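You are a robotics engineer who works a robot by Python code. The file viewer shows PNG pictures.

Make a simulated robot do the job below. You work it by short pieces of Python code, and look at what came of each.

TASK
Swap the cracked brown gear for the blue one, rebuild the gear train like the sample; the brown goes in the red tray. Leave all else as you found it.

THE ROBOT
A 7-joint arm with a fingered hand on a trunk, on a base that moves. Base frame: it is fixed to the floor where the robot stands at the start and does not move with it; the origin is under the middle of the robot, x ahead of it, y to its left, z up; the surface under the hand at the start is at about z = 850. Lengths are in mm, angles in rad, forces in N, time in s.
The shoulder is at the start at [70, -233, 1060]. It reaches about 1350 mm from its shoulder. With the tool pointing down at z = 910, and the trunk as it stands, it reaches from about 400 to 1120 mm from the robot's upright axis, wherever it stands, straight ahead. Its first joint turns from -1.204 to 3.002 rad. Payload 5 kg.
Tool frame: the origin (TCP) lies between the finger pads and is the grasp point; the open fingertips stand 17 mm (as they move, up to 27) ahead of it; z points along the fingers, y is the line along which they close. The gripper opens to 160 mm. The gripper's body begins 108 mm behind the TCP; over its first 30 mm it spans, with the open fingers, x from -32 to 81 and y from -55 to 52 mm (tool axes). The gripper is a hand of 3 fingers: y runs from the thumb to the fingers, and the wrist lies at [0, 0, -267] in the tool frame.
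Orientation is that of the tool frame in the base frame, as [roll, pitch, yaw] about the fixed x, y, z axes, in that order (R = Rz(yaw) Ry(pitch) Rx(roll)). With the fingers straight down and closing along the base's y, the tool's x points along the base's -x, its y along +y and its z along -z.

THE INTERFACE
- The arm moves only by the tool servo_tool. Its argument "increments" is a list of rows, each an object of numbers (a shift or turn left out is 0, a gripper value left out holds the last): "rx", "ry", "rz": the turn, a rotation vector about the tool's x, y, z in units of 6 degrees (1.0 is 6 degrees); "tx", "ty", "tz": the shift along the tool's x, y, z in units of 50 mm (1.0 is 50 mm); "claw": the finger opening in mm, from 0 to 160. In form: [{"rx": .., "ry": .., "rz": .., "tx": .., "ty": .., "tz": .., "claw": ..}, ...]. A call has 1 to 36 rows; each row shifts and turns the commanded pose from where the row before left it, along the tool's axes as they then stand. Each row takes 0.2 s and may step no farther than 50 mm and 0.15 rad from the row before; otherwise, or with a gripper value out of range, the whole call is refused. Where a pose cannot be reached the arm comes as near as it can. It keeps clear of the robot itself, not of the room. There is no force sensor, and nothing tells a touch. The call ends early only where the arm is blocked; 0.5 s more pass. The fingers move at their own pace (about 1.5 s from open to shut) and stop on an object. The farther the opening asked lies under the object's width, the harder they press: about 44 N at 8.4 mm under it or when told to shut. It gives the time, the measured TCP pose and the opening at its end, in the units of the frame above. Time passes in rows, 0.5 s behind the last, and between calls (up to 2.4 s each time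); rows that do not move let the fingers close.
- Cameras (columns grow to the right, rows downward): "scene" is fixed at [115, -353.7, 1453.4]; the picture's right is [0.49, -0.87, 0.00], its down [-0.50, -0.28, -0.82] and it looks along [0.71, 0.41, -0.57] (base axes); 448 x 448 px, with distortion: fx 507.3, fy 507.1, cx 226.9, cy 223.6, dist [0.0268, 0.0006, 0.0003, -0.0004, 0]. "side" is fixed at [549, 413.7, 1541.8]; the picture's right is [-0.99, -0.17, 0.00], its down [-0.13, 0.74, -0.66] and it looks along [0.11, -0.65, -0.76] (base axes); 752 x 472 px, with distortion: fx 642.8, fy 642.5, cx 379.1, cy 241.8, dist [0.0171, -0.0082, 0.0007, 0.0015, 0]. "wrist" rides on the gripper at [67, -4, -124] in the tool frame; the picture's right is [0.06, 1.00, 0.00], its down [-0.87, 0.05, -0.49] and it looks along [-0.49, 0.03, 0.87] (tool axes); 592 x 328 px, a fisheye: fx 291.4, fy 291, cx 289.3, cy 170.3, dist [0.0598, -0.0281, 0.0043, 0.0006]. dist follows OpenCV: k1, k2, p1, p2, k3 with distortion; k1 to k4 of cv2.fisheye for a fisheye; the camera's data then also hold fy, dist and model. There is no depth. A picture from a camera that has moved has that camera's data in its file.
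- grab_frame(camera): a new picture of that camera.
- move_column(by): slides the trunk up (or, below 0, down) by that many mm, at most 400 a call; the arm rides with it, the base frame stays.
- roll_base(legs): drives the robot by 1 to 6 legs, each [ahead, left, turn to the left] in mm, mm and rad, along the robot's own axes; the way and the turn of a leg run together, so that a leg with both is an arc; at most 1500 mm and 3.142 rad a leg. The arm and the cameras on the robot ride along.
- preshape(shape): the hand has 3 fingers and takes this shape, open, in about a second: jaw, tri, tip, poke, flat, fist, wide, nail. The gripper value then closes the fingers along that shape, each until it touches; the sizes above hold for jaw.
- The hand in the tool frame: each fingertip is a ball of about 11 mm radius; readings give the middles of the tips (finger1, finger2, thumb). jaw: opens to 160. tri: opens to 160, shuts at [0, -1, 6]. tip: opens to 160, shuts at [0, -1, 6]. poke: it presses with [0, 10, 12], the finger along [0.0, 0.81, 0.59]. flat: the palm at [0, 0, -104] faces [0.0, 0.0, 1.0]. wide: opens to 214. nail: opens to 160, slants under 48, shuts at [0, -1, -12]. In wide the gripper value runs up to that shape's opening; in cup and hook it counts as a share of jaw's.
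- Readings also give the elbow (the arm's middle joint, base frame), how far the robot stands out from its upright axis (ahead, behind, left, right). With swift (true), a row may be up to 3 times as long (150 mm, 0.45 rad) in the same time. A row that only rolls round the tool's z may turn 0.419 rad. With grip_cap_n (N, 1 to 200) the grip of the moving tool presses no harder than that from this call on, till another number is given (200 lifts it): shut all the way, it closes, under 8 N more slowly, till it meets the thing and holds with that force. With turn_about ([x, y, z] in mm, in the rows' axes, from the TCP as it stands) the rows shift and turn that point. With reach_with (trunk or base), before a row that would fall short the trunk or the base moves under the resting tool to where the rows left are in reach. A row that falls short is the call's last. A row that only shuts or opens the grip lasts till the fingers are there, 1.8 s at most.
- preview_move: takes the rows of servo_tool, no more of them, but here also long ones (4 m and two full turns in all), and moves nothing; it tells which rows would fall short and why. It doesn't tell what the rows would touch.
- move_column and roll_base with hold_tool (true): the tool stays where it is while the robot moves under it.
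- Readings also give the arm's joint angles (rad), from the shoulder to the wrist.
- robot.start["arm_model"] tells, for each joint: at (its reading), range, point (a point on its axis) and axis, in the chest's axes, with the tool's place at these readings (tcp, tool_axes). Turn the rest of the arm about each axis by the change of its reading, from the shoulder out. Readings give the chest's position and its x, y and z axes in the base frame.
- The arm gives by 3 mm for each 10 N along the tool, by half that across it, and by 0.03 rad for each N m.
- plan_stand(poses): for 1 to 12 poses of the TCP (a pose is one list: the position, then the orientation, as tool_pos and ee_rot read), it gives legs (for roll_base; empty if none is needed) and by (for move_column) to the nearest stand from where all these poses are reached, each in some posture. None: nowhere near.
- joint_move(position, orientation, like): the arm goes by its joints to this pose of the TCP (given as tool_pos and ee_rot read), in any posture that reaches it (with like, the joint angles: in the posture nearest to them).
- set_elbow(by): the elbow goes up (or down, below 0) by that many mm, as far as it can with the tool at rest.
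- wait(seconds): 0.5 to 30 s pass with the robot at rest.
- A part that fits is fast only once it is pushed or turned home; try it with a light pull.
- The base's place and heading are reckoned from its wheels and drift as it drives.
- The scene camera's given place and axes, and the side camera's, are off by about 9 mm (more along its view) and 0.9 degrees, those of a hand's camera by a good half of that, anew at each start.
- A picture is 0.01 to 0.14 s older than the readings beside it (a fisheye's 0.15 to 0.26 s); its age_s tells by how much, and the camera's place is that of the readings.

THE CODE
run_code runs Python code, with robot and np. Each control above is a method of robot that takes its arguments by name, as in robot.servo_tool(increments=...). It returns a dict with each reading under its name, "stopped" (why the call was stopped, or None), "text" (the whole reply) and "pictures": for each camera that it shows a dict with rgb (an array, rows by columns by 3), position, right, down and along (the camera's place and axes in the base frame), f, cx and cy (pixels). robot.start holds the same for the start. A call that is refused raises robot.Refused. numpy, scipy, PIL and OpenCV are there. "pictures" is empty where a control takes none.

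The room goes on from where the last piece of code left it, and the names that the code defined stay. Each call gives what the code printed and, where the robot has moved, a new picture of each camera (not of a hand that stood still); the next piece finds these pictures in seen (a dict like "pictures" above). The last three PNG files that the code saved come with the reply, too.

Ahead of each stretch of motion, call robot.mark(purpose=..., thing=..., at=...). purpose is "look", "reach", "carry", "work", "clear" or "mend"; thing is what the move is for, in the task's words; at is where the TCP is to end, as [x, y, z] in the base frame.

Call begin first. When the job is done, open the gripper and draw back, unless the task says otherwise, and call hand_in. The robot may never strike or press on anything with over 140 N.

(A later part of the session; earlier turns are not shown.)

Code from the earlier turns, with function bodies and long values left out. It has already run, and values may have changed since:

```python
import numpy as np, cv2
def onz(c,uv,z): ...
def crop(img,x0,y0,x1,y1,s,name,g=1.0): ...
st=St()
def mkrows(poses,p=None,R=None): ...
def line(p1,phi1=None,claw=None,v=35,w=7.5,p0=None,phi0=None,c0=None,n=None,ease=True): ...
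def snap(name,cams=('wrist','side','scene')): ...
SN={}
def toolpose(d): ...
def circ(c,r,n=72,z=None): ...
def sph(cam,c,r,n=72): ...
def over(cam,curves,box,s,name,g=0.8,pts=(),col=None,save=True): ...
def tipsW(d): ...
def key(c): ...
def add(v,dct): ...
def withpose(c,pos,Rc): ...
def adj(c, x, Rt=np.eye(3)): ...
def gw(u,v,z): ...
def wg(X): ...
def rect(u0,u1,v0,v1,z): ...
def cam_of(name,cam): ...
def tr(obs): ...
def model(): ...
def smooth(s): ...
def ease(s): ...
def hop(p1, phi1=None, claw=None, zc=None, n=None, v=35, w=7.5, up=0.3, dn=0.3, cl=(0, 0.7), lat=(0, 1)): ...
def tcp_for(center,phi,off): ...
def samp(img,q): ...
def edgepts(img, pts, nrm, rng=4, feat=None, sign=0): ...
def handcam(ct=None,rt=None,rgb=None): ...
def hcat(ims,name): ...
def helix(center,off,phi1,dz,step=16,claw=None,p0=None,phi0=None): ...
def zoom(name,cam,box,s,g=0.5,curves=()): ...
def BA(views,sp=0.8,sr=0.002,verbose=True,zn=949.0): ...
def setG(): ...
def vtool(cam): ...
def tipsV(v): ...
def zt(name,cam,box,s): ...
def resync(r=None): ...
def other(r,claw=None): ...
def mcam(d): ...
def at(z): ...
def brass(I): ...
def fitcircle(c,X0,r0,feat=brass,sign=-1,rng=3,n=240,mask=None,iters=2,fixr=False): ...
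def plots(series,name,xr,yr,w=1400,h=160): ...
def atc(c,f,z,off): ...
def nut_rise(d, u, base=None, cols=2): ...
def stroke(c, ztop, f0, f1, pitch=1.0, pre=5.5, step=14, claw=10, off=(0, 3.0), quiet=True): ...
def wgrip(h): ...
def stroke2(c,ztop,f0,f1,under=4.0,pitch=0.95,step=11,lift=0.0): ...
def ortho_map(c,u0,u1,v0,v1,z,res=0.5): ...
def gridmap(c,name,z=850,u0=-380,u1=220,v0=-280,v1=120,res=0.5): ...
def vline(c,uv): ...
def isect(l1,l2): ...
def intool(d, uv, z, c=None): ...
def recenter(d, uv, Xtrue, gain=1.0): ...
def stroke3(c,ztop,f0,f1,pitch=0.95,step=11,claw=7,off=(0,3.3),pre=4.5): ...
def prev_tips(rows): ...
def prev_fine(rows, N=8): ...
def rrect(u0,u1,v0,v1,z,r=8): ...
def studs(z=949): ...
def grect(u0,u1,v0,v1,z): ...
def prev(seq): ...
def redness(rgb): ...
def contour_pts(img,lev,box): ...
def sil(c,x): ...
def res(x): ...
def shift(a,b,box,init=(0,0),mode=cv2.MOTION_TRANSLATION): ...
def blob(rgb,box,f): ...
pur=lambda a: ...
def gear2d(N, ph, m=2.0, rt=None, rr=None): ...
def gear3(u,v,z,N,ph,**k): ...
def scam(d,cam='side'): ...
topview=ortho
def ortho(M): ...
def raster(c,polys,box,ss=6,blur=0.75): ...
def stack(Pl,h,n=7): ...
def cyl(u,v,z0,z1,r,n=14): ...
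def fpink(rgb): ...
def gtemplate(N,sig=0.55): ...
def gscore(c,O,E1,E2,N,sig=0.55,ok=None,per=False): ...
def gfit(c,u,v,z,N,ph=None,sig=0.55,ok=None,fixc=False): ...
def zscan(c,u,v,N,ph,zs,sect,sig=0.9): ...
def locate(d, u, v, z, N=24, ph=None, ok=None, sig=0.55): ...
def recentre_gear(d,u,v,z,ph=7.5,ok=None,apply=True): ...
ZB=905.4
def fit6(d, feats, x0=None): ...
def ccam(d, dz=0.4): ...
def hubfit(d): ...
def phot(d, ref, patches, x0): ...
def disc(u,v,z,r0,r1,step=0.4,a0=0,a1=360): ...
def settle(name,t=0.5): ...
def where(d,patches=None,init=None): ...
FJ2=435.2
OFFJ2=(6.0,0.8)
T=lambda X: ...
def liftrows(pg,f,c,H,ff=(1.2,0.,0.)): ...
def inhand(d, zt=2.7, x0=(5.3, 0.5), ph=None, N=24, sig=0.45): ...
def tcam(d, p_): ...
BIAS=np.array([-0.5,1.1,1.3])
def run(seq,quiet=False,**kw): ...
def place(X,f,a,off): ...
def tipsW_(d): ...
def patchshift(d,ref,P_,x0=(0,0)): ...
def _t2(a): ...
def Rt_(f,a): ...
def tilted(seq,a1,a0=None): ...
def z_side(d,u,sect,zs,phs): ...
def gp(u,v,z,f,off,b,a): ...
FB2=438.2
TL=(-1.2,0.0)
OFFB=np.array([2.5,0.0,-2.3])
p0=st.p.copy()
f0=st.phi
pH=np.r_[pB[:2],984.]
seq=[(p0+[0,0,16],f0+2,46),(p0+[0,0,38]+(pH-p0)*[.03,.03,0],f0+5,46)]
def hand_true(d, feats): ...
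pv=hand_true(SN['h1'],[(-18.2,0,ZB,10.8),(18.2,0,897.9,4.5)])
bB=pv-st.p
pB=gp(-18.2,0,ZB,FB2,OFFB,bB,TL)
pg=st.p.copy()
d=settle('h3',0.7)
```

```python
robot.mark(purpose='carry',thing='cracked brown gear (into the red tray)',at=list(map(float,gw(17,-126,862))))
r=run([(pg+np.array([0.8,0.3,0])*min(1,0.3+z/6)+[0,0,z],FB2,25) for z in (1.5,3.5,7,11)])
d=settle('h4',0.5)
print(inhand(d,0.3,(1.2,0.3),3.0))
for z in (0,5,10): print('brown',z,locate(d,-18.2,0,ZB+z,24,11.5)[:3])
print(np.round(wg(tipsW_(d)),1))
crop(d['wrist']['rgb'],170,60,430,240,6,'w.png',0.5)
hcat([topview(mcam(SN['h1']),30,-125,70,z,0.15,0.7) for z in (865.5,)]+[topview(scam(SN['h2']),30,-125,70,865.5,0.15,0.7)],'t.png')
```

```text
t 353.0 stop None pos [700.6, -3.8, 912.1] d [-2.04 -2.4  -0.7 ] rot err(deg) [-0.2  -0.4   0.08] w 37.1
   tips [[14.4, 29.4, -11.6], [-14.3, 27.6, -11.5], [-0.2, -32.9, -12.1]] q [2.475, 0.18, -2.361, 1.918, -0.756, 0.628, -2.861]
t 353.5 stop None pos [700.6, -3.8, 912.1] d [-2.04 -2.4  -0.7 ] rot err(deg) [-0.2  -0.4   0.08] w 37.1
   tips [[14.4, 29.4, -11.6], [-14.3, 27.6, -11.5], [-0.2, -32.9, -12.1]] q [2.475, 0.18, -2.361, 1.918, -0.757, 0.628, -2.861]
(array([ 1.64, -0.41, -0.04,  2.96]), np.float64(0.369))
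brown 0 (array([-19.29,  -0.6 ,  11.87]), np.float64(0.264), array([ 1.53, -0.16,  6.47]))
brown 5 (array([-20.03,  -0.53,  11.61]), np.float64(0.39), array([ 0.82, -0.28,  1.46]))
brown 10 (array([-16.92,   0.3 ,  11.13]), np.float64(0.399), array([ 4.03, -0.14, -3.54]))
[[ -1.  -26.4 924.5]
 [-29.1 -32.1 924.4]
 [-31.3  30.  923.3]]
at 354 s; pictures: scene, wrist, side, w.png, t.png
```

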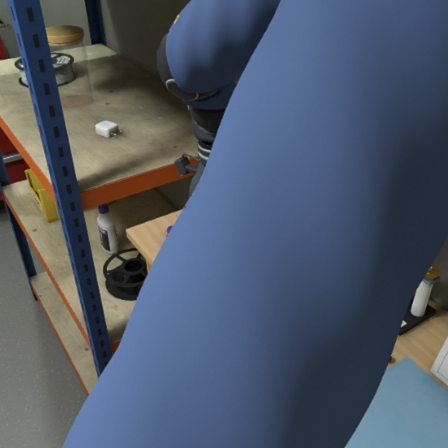

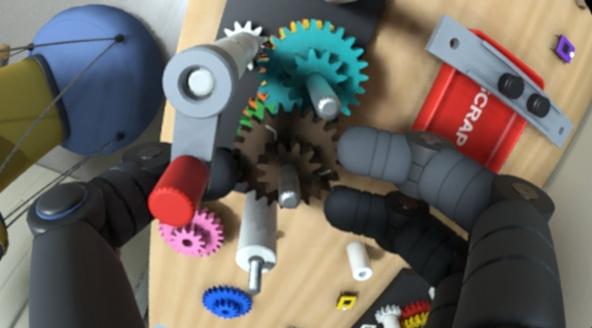

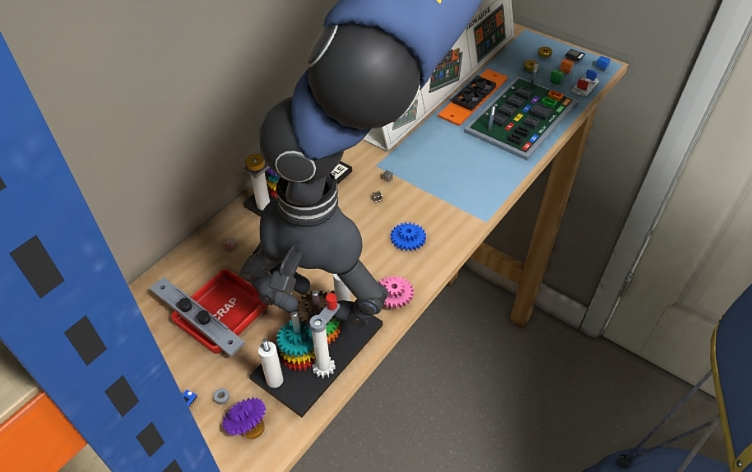

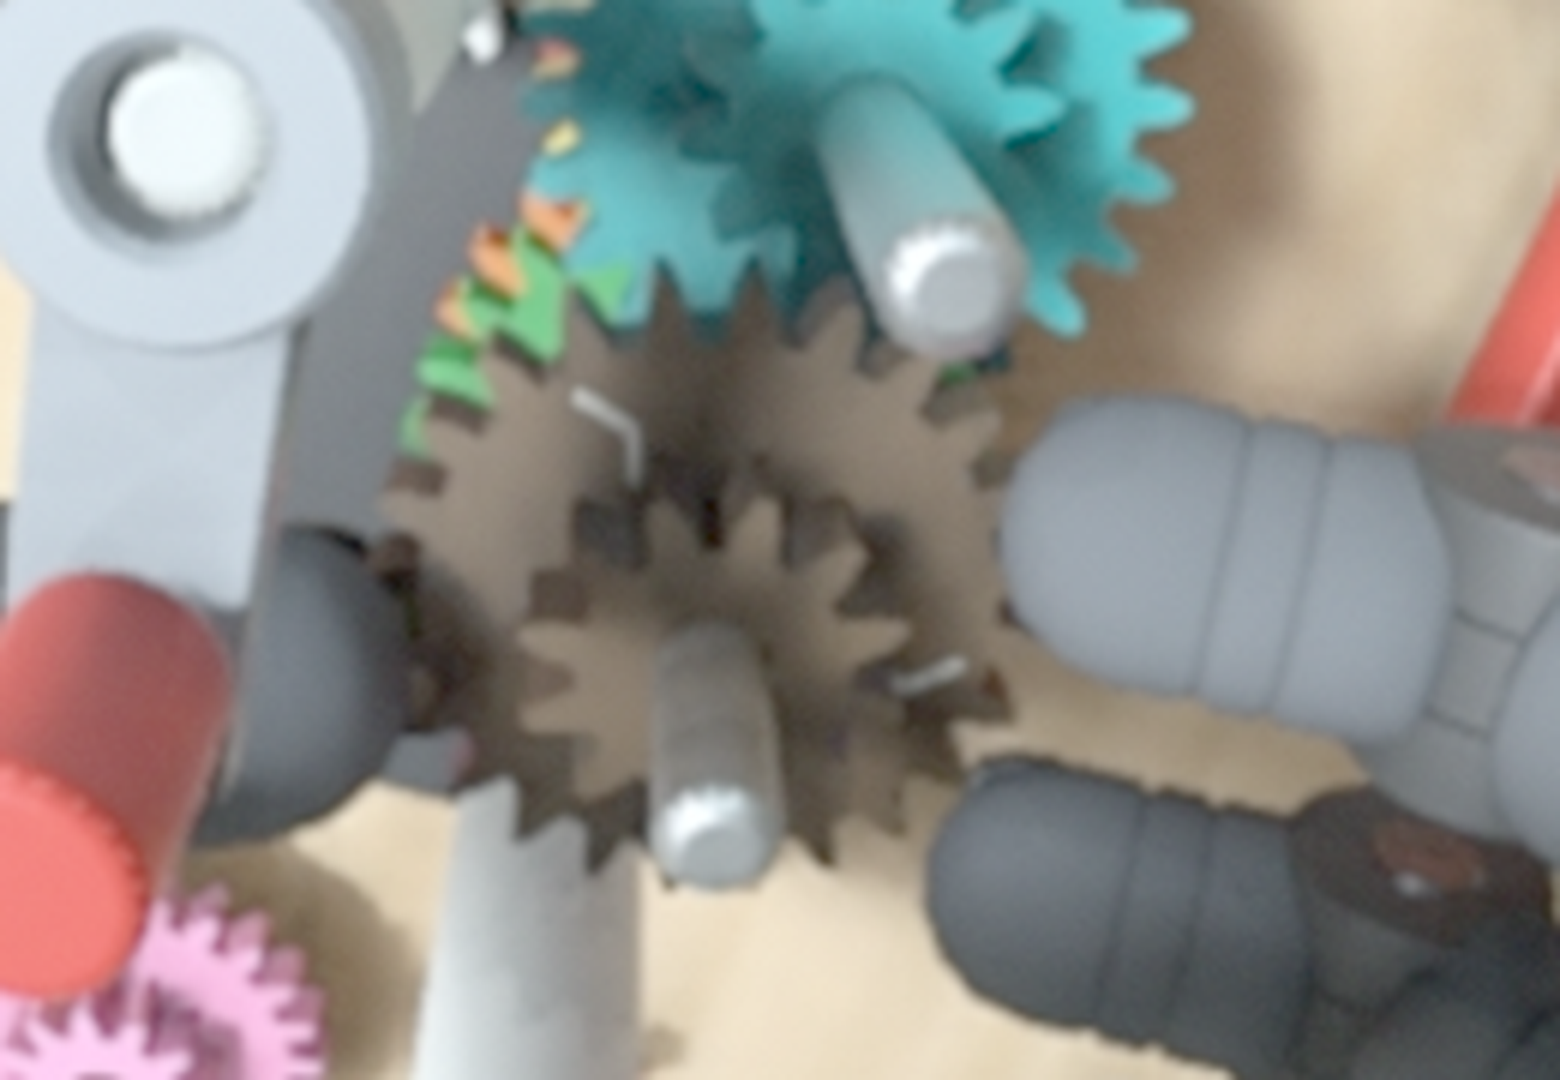

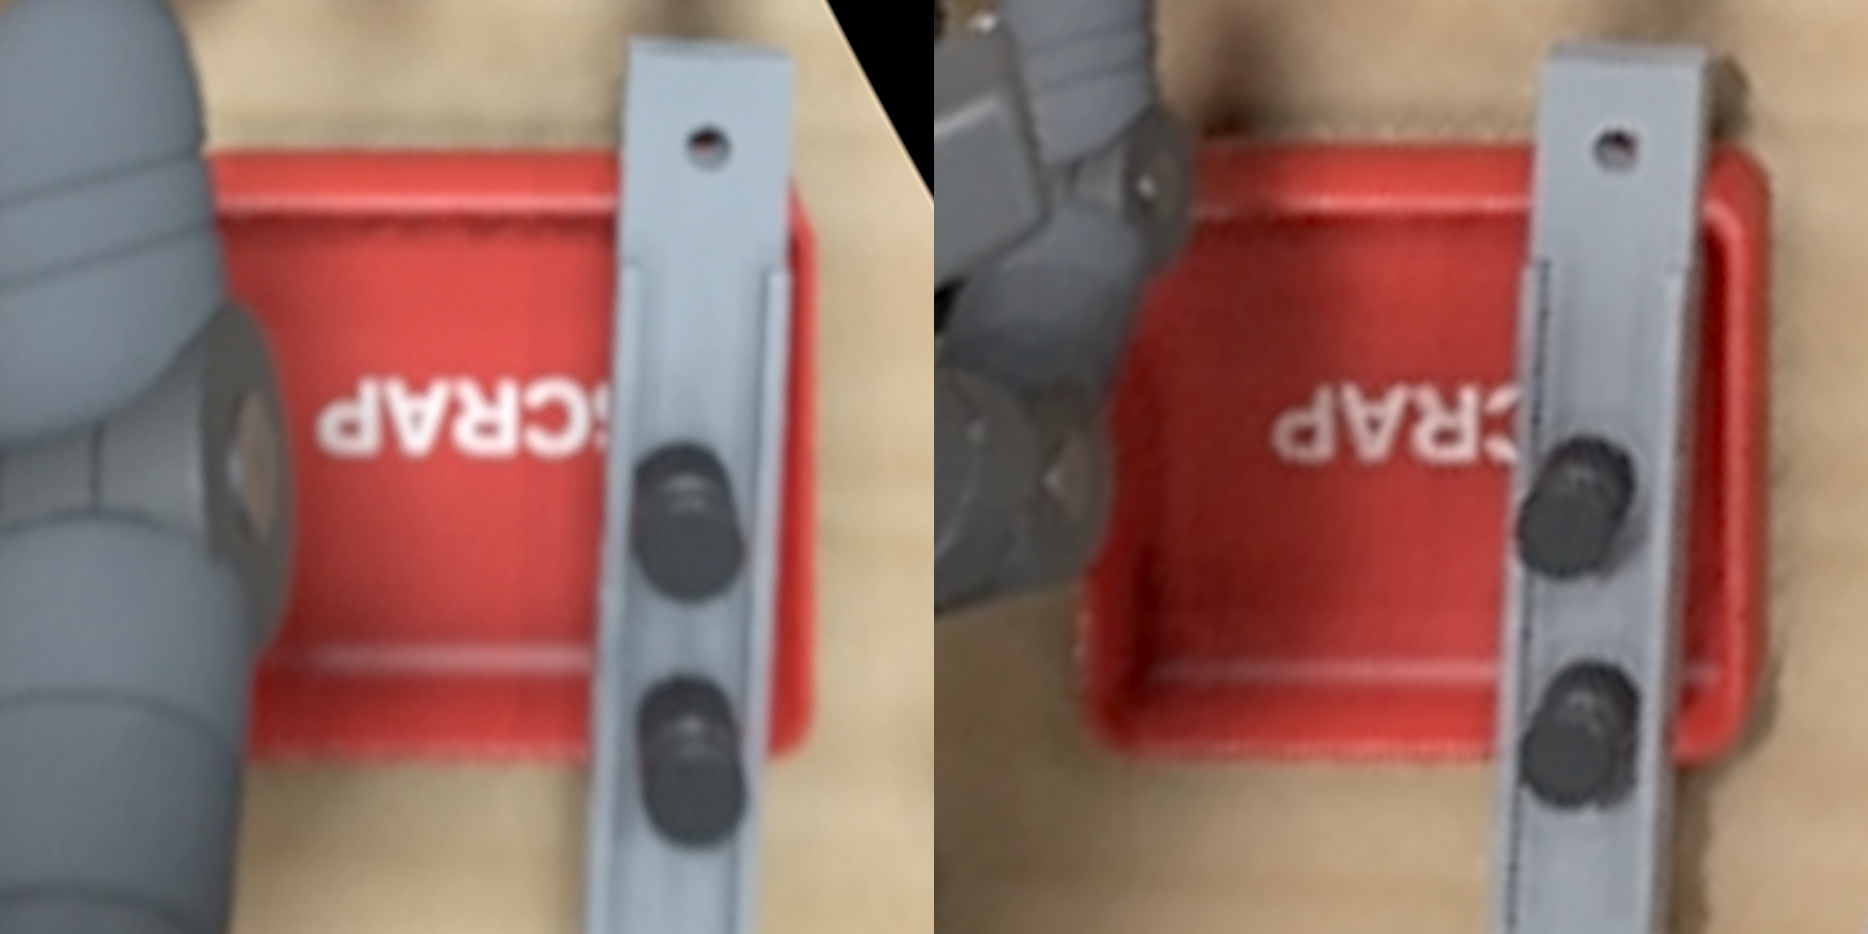

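```python
OFFB=np.array([2.7,0.0,-2.3]); zt=ZB+9.6
bU2=place(gw(-18.2,0,zt),FB2,TL,OFFB)-st.p; print(bU2)
FT=423.2; bT=np.array([-1.0,0.6,1.35])
W=[(-18.2,0,920,0),(-18.2,0,926,0),(-18.2,0,932,0),(-18.2,0,938,0),(-18.2,0,944,0),(-18.2,0,949.5,0),(-18.2,-0.2,954.5,0),(-18,-3,959,0),(-16,-14,961,.08),(-10,-36,960,.25),(-2,-64,953,.5),(7,-92,940,.75),(14,-115,922,.93),(17,-126,903,1),(17.5,-128.4,888,1),(17.5,-128.4,880,1)]
seq=[]
for u,v,z,k in W:
    f=FB2+(FT-FB2)*k; seq.append((gp(u,v,z,f,OFFB,bU2+(bT-bU2)*k,TL),f,25))
r=run(seq)
d=settle('h5',0.5)
print(inhand(d,0.3,(1.2,0.3),3.0)); print(np.round(wg(tipsW_(d)),1))
crop(d['side']['rgb'],130,230,330,400,6,'s.png',0.6)
topview(mcam(d),25,-125,60,865.5,0.12,0.6).save('t.png')
```

```text
[-2.48 -0.33 -0.1 ]
t 357.1 stop None pos [830.7, -30.1, 877.8] d [-0.54 -2.    1.4 ] rot err(deg) [ 0.09 -0.34  0.31] w 25.4
   tips [[16.1, 22.7, -10.9], [-15.3, 22.8, -12.1], [-0.2, -25.6, -13.0]] q [2.33, 0.133, -2.454, 1.625, -0.785, 0.684, -2.813]
t 357.6 stop None pos [830.6, -30.1, 877.9] d [-0.64 -2.    1.5 ] rot err(deg) [ 0.09 -0.34  0.31] w 25.4
   tips [[16.1, 22.7, -10.9], [-15.3, 22.8, -12.1], [-0.2, -25.6, -13.0]] q [2.33, 0.134, -2.454, 1.625, -0.785, 0.684, -2.813]
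(array([ 3.38, -0.08, -1.66, -2.29]), np.float64(0.168))
[[  28.8 -152.3  889.4]
 [  -2.6 -152.5  890.5]
 [  12.3 -104.   890.2]]
at 358 s; pictures: scene, wrist, side, s.png, t.png
```

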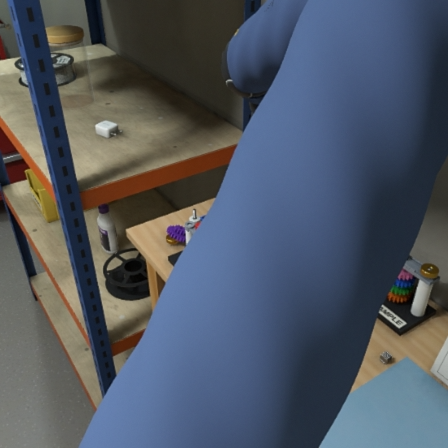

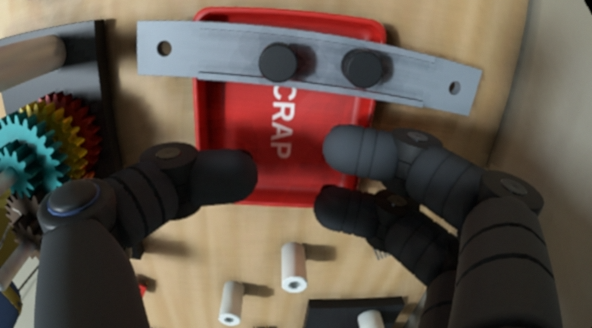

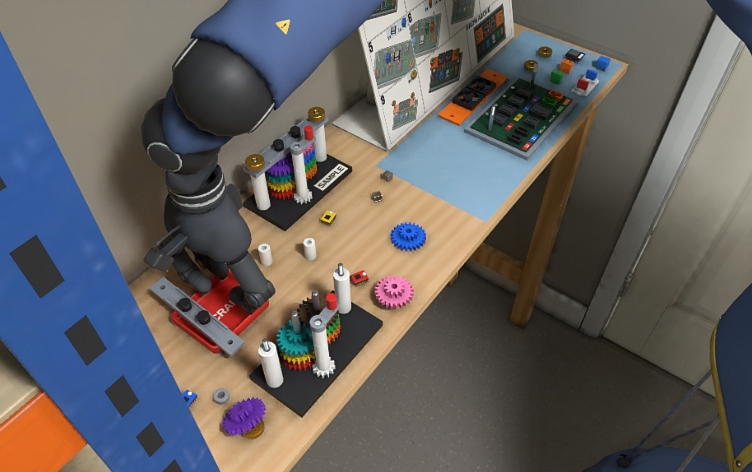

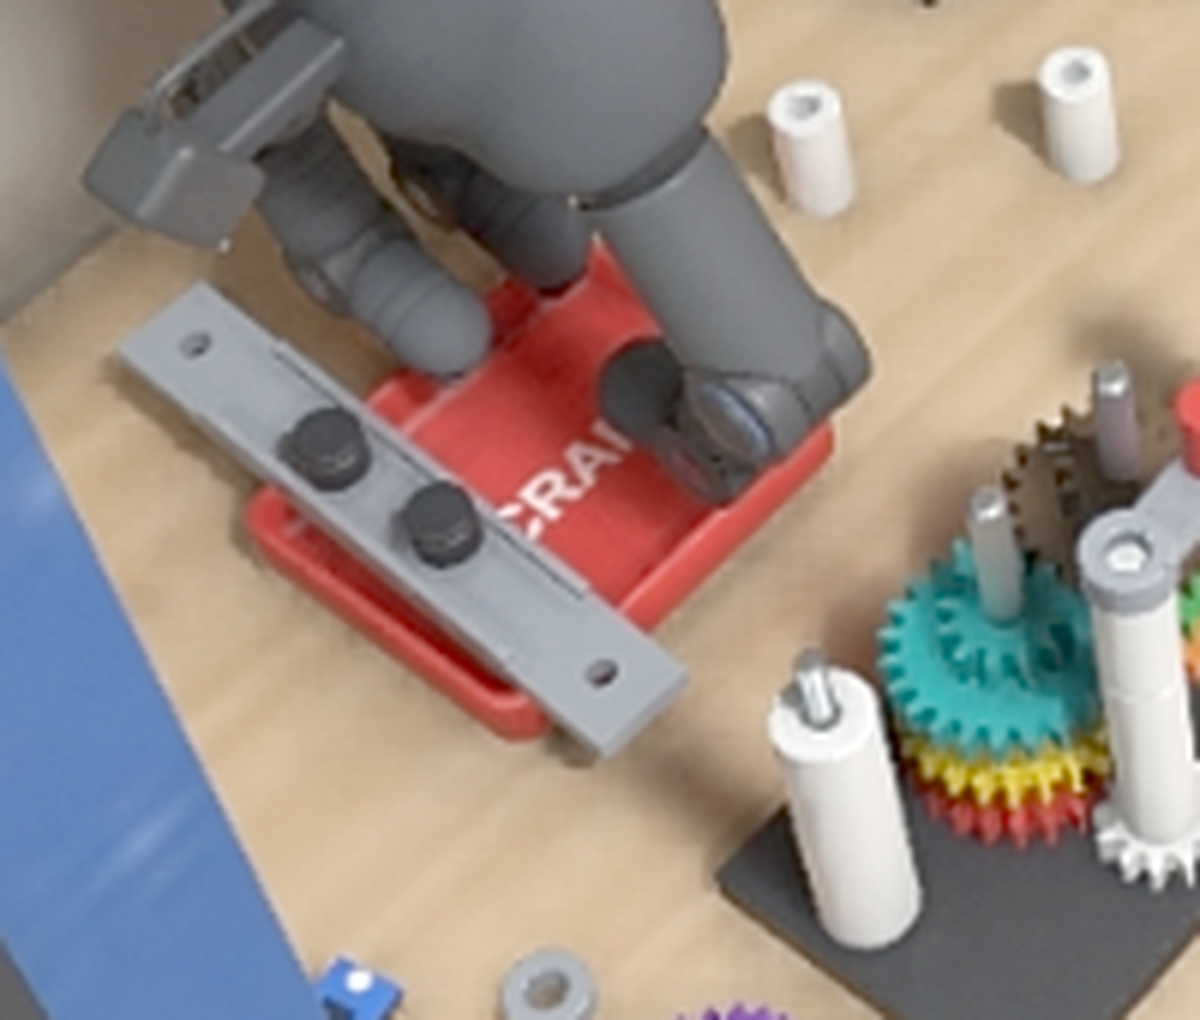

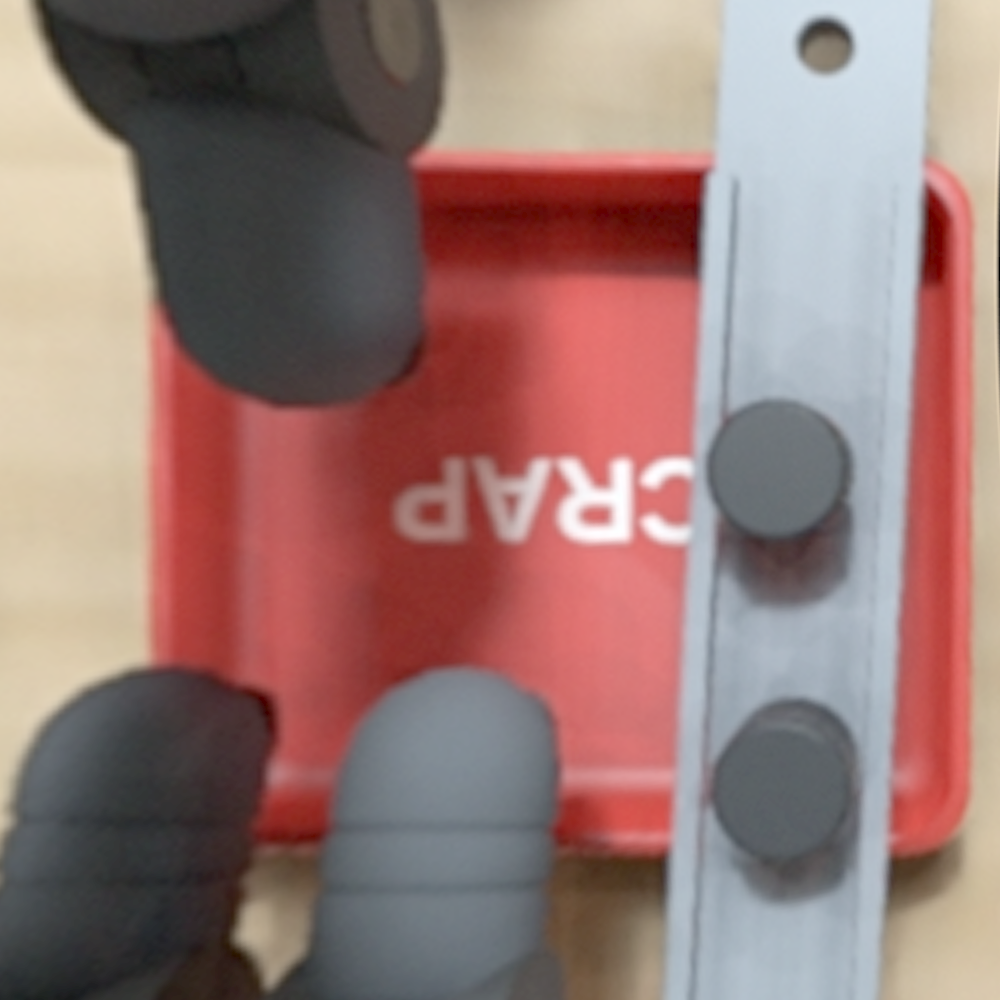

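```python
d=snap('h6')
ims=[]
for n,zb in (('h1',ZB),('h2',ZB),('h4',None)):
    dd=SN[n]; pv=hand_true(dd,[(18.2,0,897.9,4.5)]); c=tcam(dd,pv); print(n,pv-dd['cmd'][0])
    ims.append(topview(c,0,25,30,956,0.1,0.7,curves=[circ(gw(-18.2,0,956),26.3),circ(gw(18.2,0,956),26.3),circ(gw(17.6,36.7,956),9)]))
hcat(ims,'t.png')
hcat([zoom(n,'side',(285,275,365,365),8,0.6) for n in ('h0','h6')],'s.png')
for n in ('g8','h0','h1','h6'):
    sc=scam(SN[n]); k=blob(sc['rgb'],(322,290,345,303),lambda a:np.clip((a[...,0]-a[...,1]-95)/30,0,1)*np.clip((a[...,0]-a[...,2]-100)/30,0,1))
    print(n,np.round(k,2),np.round(wg(onz(sc,k,974)),1))
crop(d['wrist']['rgb'],0,60,200,300,4,'w.png',0.6)
```

```text
h1 [-1.81  0.19  0.58]
h2 [-1.36 -0.32  1.17]
h4 [-1.55 -0.69 -0.93]
g8 [331.12 297.88] [ -7.5  35.9 974. ]
h0 [331.11 297.86] [ -7.6  35.9 974. ]
h1 [331.13 297.89] [ -7.5  36.  974. ]
h6 [331.11 297.87] [ -7.6  35.9 974. ]
at 358 s; pictures: t.png, s.png, w.png
```

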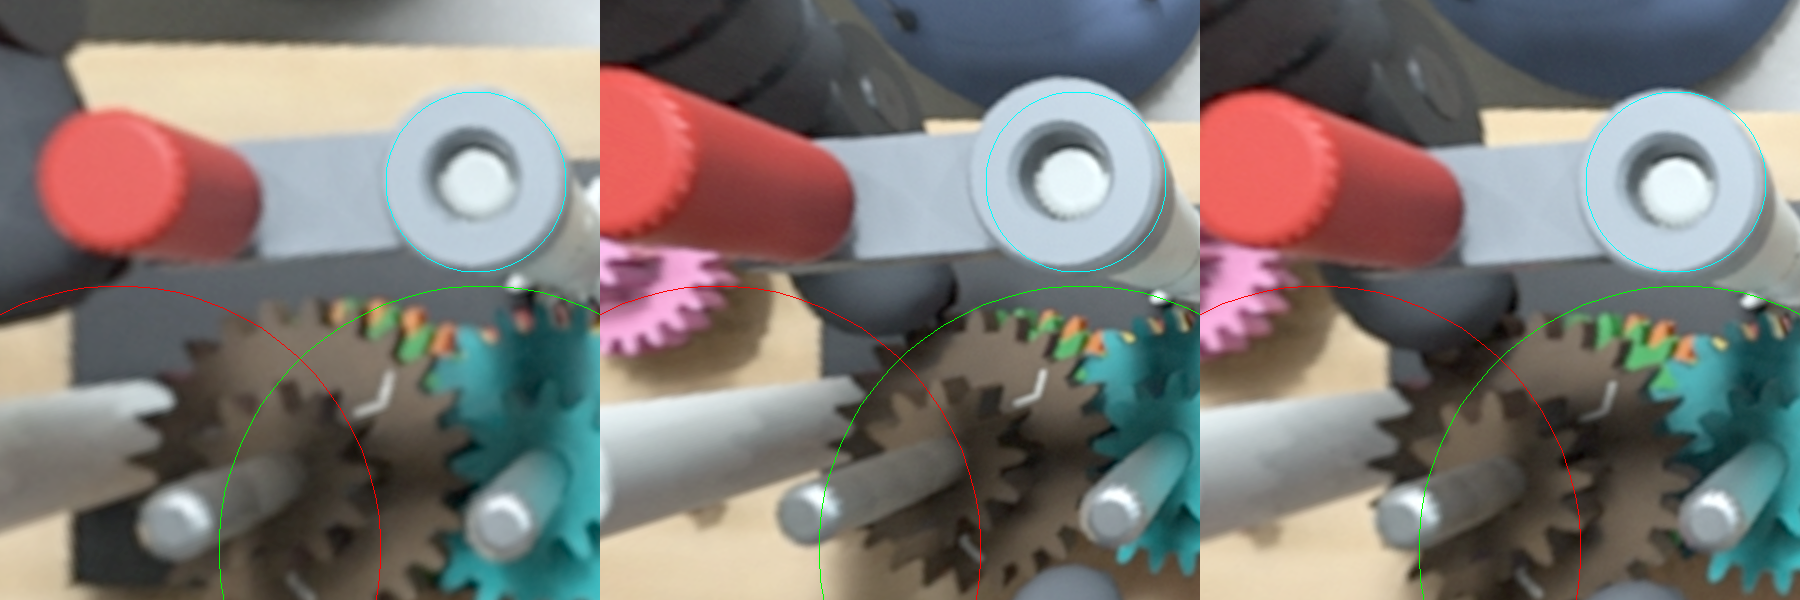

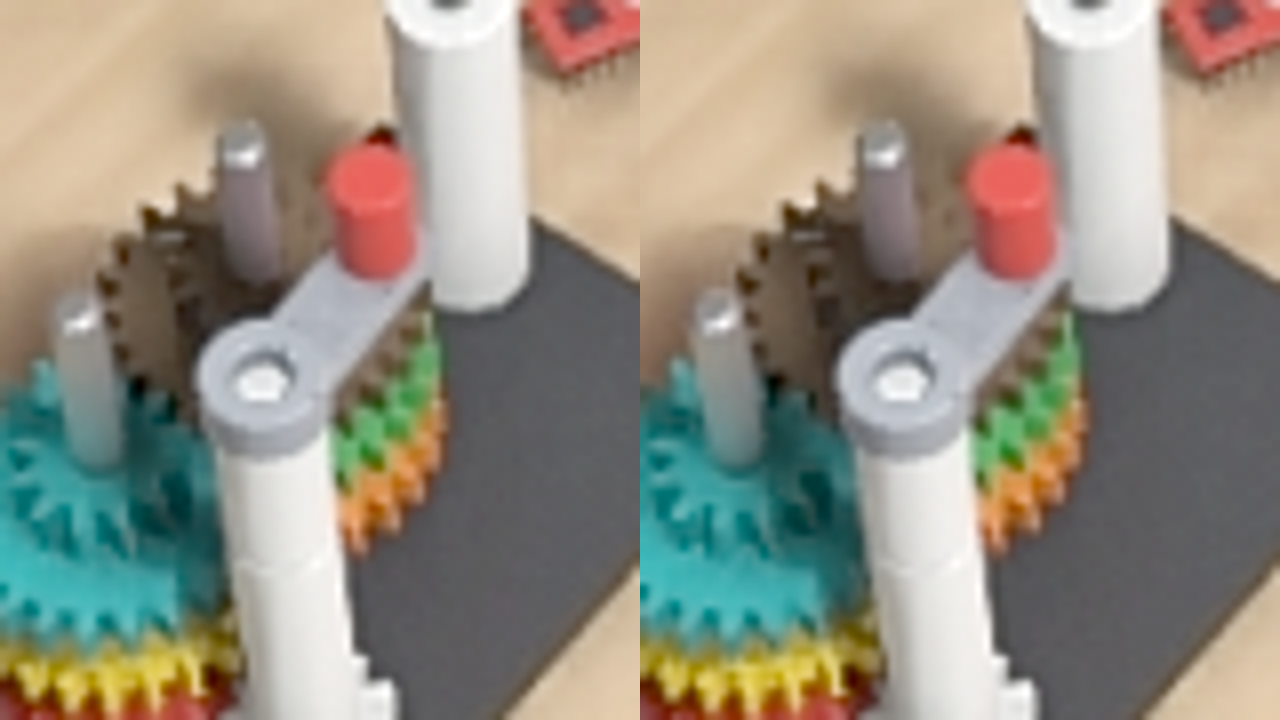

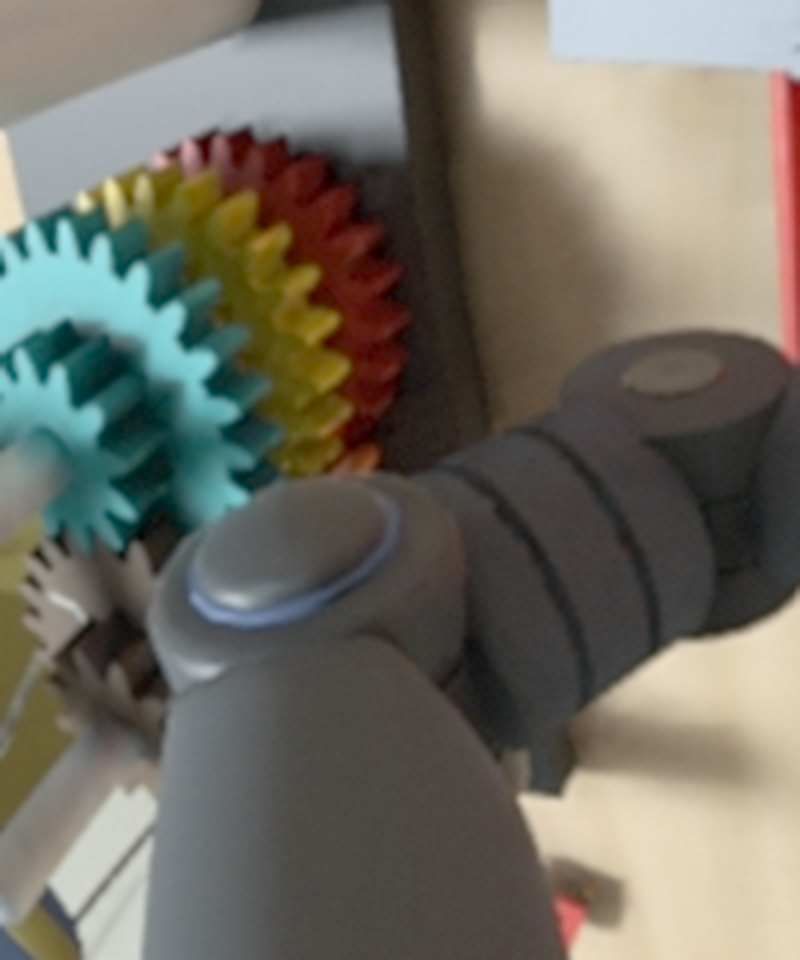

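```python
print(OFFJ2,BIAS)
OFFJ=np.array([5.5,0.8,2.7])
bJ=np.array([-1.4,-0.1,1.2])
pB=gp(-18.2,0,ZB,FJ2,OFFJ,bJ,0.); print(pB)
robot.mark(purpose='mend',thing='cracked brown gear (slipped back onto its axle; grip it anew)',at=list(map(float,pB)))
p0=st.p.copy(); p1=gw(12,-120,945)
r=run(tilted([(p0+[0,0,12],FT,25),(p0+(p1-p0)*[.3,.3,.6],FT+1,25),(p1,FT+3,25)],0.),quiet=True)
r=other(robot.preshape(shape='jaw'),160)
pH=np.r_[pB[:2],975.]; seq=[]
for k,z in ((.06,958),(.2,972),(.42,980),(.65,981),(.85,980),(.97,976),(1,966),(1,952),(1,940)):
    p=p1+(pH-p1)*k; p[2]=z; seq.append((p,FT+3+(FJ2-FT-3)*min(1,k/.85),58))
r=run(seq,grip_cap_n=200)
d=settle('h7',0.5)
pv=hand_true(d,[(18.2,0,897.9,4.5)]); print(pv-st.p, locate(d,-18.2,0,ZB,24)[:3],locate(d,18.2,0,897.9,24)[:3])
print(np.round(wg(tipsW_(d)),1))
crop(d['wrist']['rgb'],150,10,450,260,5,'w.png',0.6)
```

```text
(6.0, 0.8) [-0.5  1.1  1.3]
[699.89  -4.09 906.9 ]
t 359.5 stop None pos [819.3, -28.8, 946.3] d [-2.14 -2.6   1.3 ] rot err(deg) [-0.25 -0.43  0.19] w 158.3
   tips [[14.6, 89.9, 6.8], [-14.6, 89.3, 7.7], [0.4, -87.2, 7.0]] q [2.414, 0.129, -2.45, 1.611, -0.812, 0.794, -2.885]
t 361.8 stop None pos [698.1, -6.7, 941.7] d [-1.74 -2.6   1.7 ] rot err(deg) [ 0.03 -0.1   0.08] w 50.7
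   tips [[15.0, 32.8, 5.2], [-15.0, 32.6, 5.2], [0.3, -34.8, 2.8]] q [2.499, 0.197, -2.346, 1.895, -0.785, 0.696, -2.836]
t 362.3 stop None pos [698.2, -6.7, 941.9] d [-1.64 -2.6   1.9 ] rot err(deg) [ 0.03 -0.1   0.08] w 57.8
   tips [[14.9, 39.1, 5.6], [-14.7, 39.2, 6.2], [-0.3, -41.3, 4.9]] q [2.499, 0.199, -2.346, 1.895, -0.785, 0.696, -2.836]
[-1.06 -0.69  1.89] (array([-17.39,   1.22,  10.06]), np.float64(0.38), array([ 6.2,  0.3, 36.5])) (array([18.76,  1.15,  5.81]), np.float64(0.507), array([41.53,  7.86, 44.08]))
[[ -3.4 -36.4 936.4]
 [-32.3 -42.6 935.7]
 [-35.   39.1 936.9]]
at 362 s; pictures: scene, wrist, side, w.png
```

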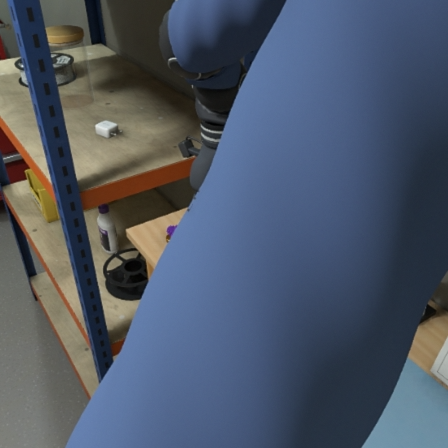

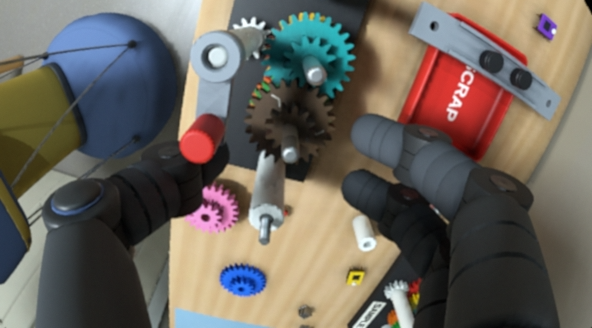

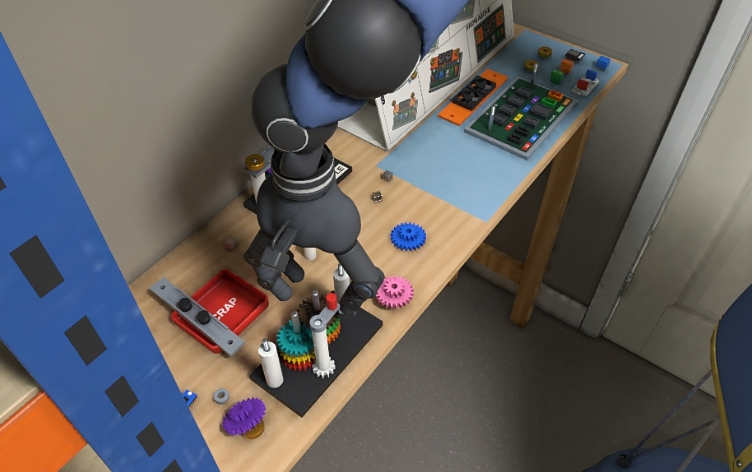

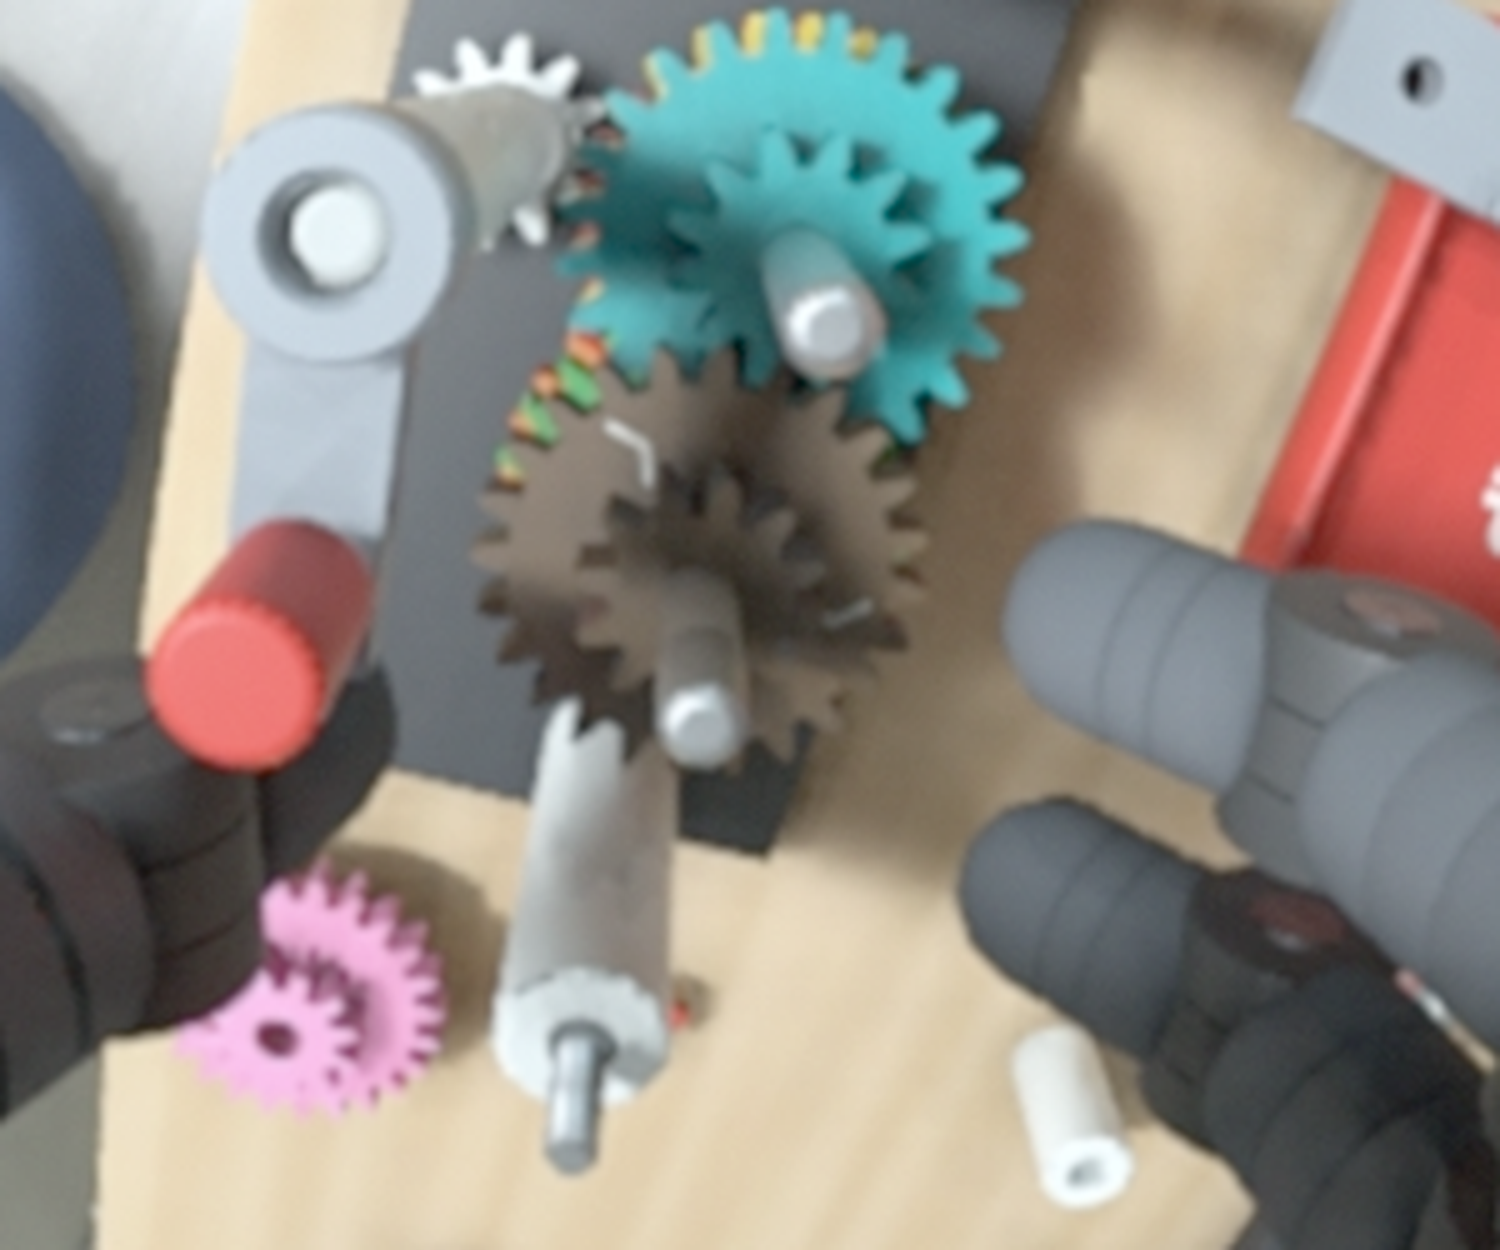

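```python
OFFJ=np.array([5.8,0.7,2.6]); bJ=np.array([-1.0,-0.6,1.4])
pB=gp(-18.2,0,ZB,FJ2,OFFJ,bJ,0.)
r=run(line(pB,FJ2,58,n=5))
d=settle('h8',0.5); print(locate(d,-18.2,0,ZB,24,10)[:3])
T_=locate(d,-18.2,0,ZB,24,10)[2]
if abs(T_[1]-0.7)<0.7 and abs(T_[0]-5.8)<1.2:
    pg=st.p.copy()
    r=run([(pg,FJ2,40)],grip_cap_n=12)
    d=settle('h9',0.6); print(locate(d,-18.2,0,ZB,24,10)[:3],inhand(d,3.5,(5,0.7)))
print(np.round(wg(tipsW_(d)),1))
crop(d['wrist']['rgb'],150,40,450,260,5,'w.png',0.6)
```

```text
t 363.8 stop None pos [697.6, -6.2, 907.3] d [-1.94 -2.3   0.7 ] rot err(deg) [ 0.14 -0.13  0.08] w 57.7
   tips [[14.9, 39.1, 5.6], [-14.7, 39.2, 6.2], [-0.3, -41.3, 4.9]] q [2.463, 0.19, -2.361, 1.913, -0.759, 0.644, -2.815]
t 364.3 stop None pos [698.6, -5.3, 906.9] d [-0.94 -1.4   0.3 ] rot err(deg) [ 0.14 -0.13  0.08] w 57.7
   tips [[14.9, 39.1, 5.6], [-14.7, 39.2, 6.2], [-0.3, -41.3, 4.9]] q [2.461, 0.19, -2.361, 1.913, -0.757, 0.642, -2.817]
(array([-18.14,   0.39,  10.58]), np.float64(0.333), array([5.53, 0.07, 2.48]))
t 365.8 stop None pos [697.6, -6.5, 909.1] d [-1.94 -2.6   2.5 ] rot err(deg) [ 0.14 -0.13  0.08] w 39.5
   tips [[15.1, 32.4, 5.9], [-14.2, 24.6, 4.6], [0.2, -31.2, 4.1]] q [2.463, 0.19, -2.361, 1.913, -0.759, 0.646, -2.817]
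t 366.4 stop None pos [698.7, -6.2, 909.0] d [-0.84 -2.3   2.4 ] rot err(deg) [ 0.16 -0.08  0.19] w 40.4
   tips [[15.2, 32.3, 7.1], [-14.8, 29.8, 6.4], [0.2, -32.6, 5.6]] q [2.463, 0.19, -2.361, 1.911, -0.757, 0.646, -2.819]
(array([-15.78,   0.05,  11.02]), np.float64(0.294), array([7.88, 1.26, 3.66])) (array([7.82, 1.24, 3.73, 1.12]), np.float64(0.275))
[[ -3.7 -29.8 902. ]
 [-33.6 -33.7 902.6]
 [-32.1  30.5 903.4]]
at 367 s; pictures: scene, wrist, side, w.png
```

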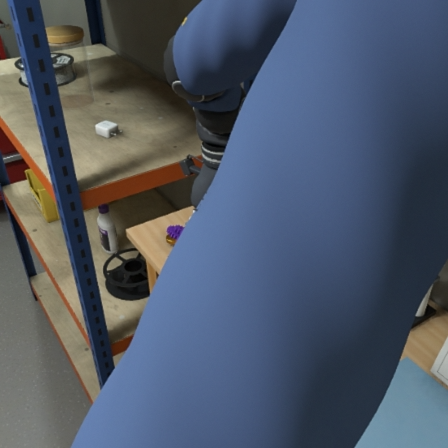

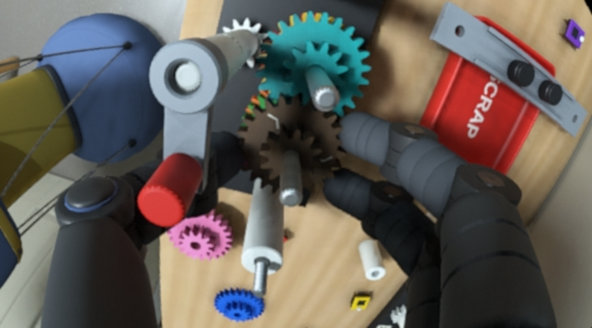

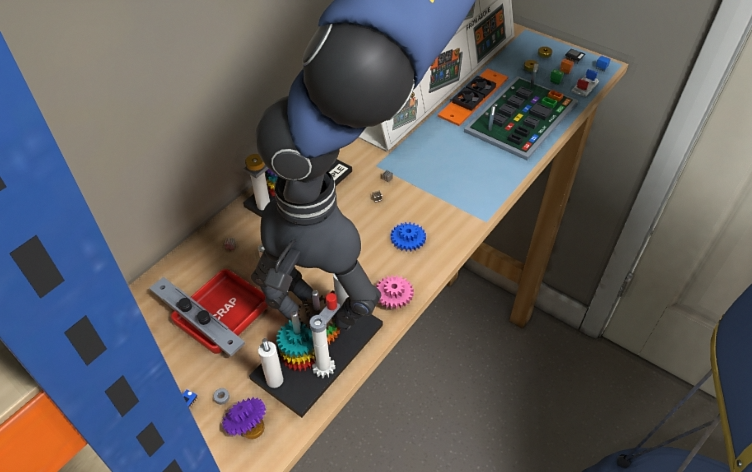

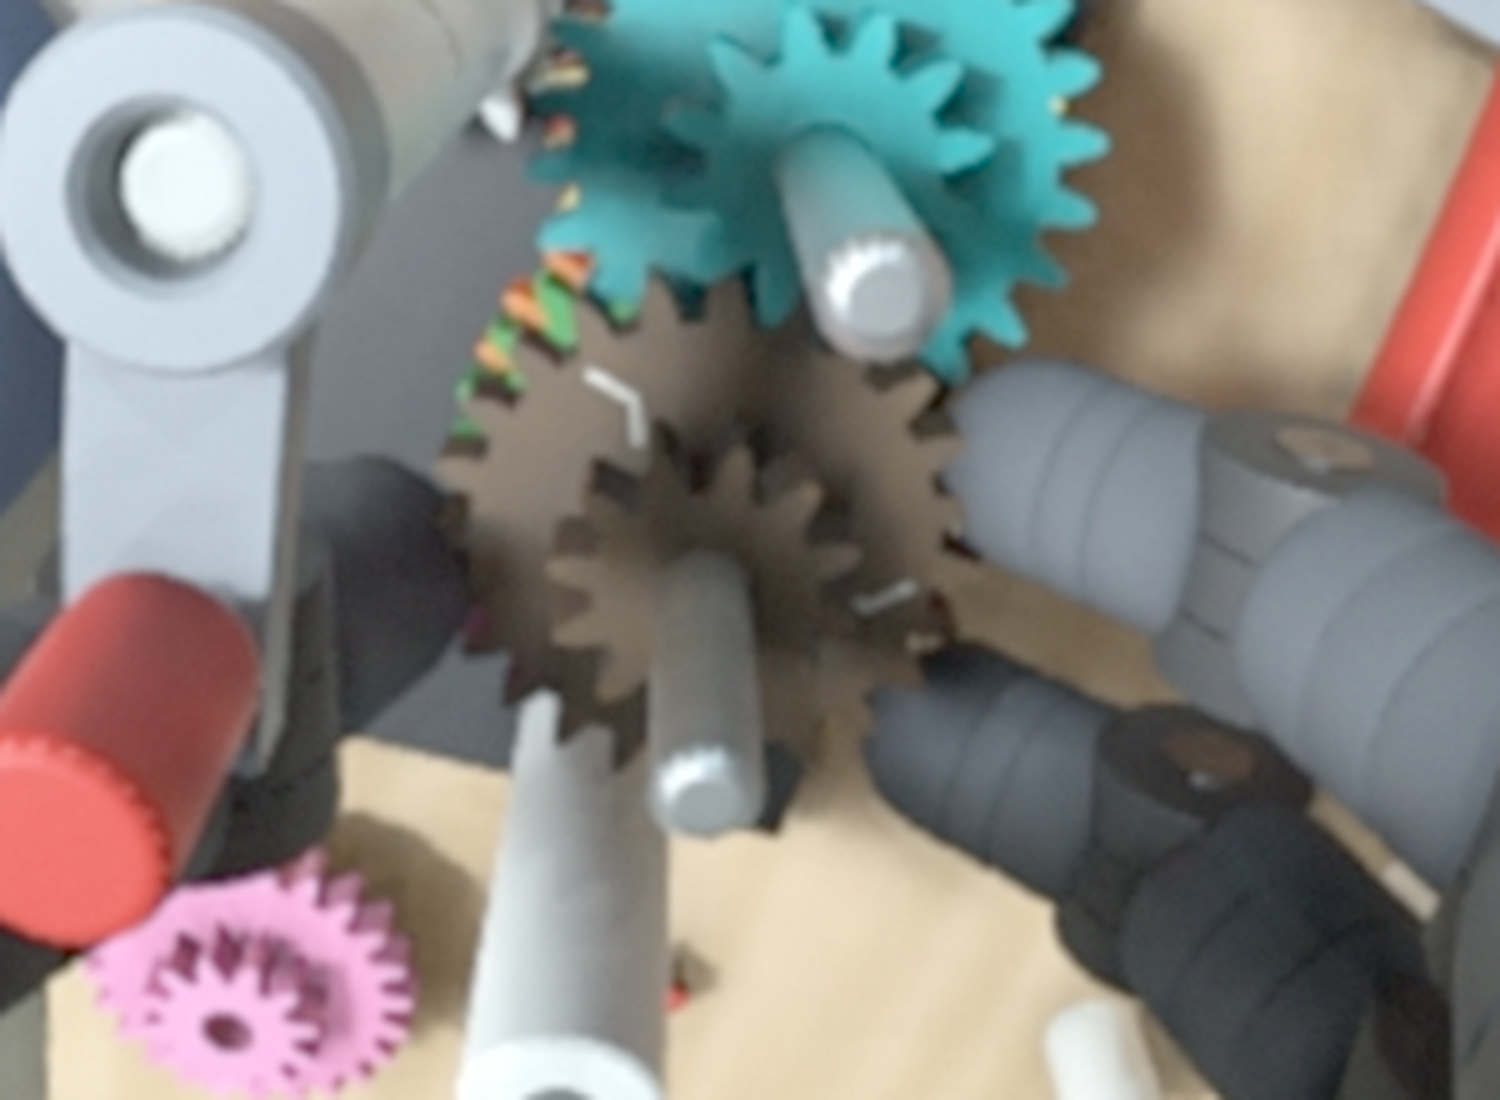

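```python
robot.mark(purpose='carry',thing='cracked brown gear (into the red tray)',at=list(map(float,gw(15,-126,880))))
r=run([(pg,FJ2,33)],grip_cap_n=10)
r=run([(pg+np.array([0.5,0.3,0])*min(1,0.3+z/6)+[0,0,z],FJ2,33) for z in (2,4,7,10.5,14)])
d=settle('i0',0.6)
print(inhand(d,3.5,(6.5,0.7)),hand_true(d,[(18.2,0,897.9,5.5)])-st.p)
print(np.round(wg(tipsW_(d)),1))
crop(d['wrist']['rgb'],150,40,450,260,5,'w.png',0.6)
```

```text
t 367.2 stop None pos [698.0, -5.5, 908.1] d [-1.54 -1.6   1.5 ] rot err(deg) [ 0.14 -0.13  0.08] w 38.5
   tips [[14.7, 31.1, 6.6], [-14.8, 28.4, 4.3], [0.1, -30.9, 5.3]] q [2.461, 0.19, -2.361, 1.913, -0.757, 0.644, -2.817]
t 368.6 stop None pos [697.7, -5.3, 919.5] d [-2.34 -1.7  -1.1 ] rot err(deg) [ 0.16 -0.08  0.19] w 37.0
   tips [[14.9, 30.7, 6.0], [-15.1, 24.1, 5.5], [0.7, -30.4, 3.7]] q [2.475, 0.19, -2.356, 1.906, -0.764, 0.663, -2.82]
t 369.2 stop None pos [697.7, -5.3, 919.7] d [-2.34 -1.7  -0.9 ] rot err(deg) [ 0.16 -0.08  0.19] w 37.0
   tips [[14.9, 30.7, 6.0], [-15.1, 24.1, 5.5], [0.7, -30.4, 3.7]] q [2.475, 0.19, -2.356, 1.906, -0.764, 0.663, -2.82]
(array([6.44, 1.68, 1.09, 0.2 ]), np.float64(0.331)) [-1.41  0.72 -0.01]
[[ -4.  -27.  913.8]
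 [-34.7 -26.9 914.2]
 [-30.8  29.7 916. ]]
at 369 s; pictures: scene, wrist, side, w.png
```

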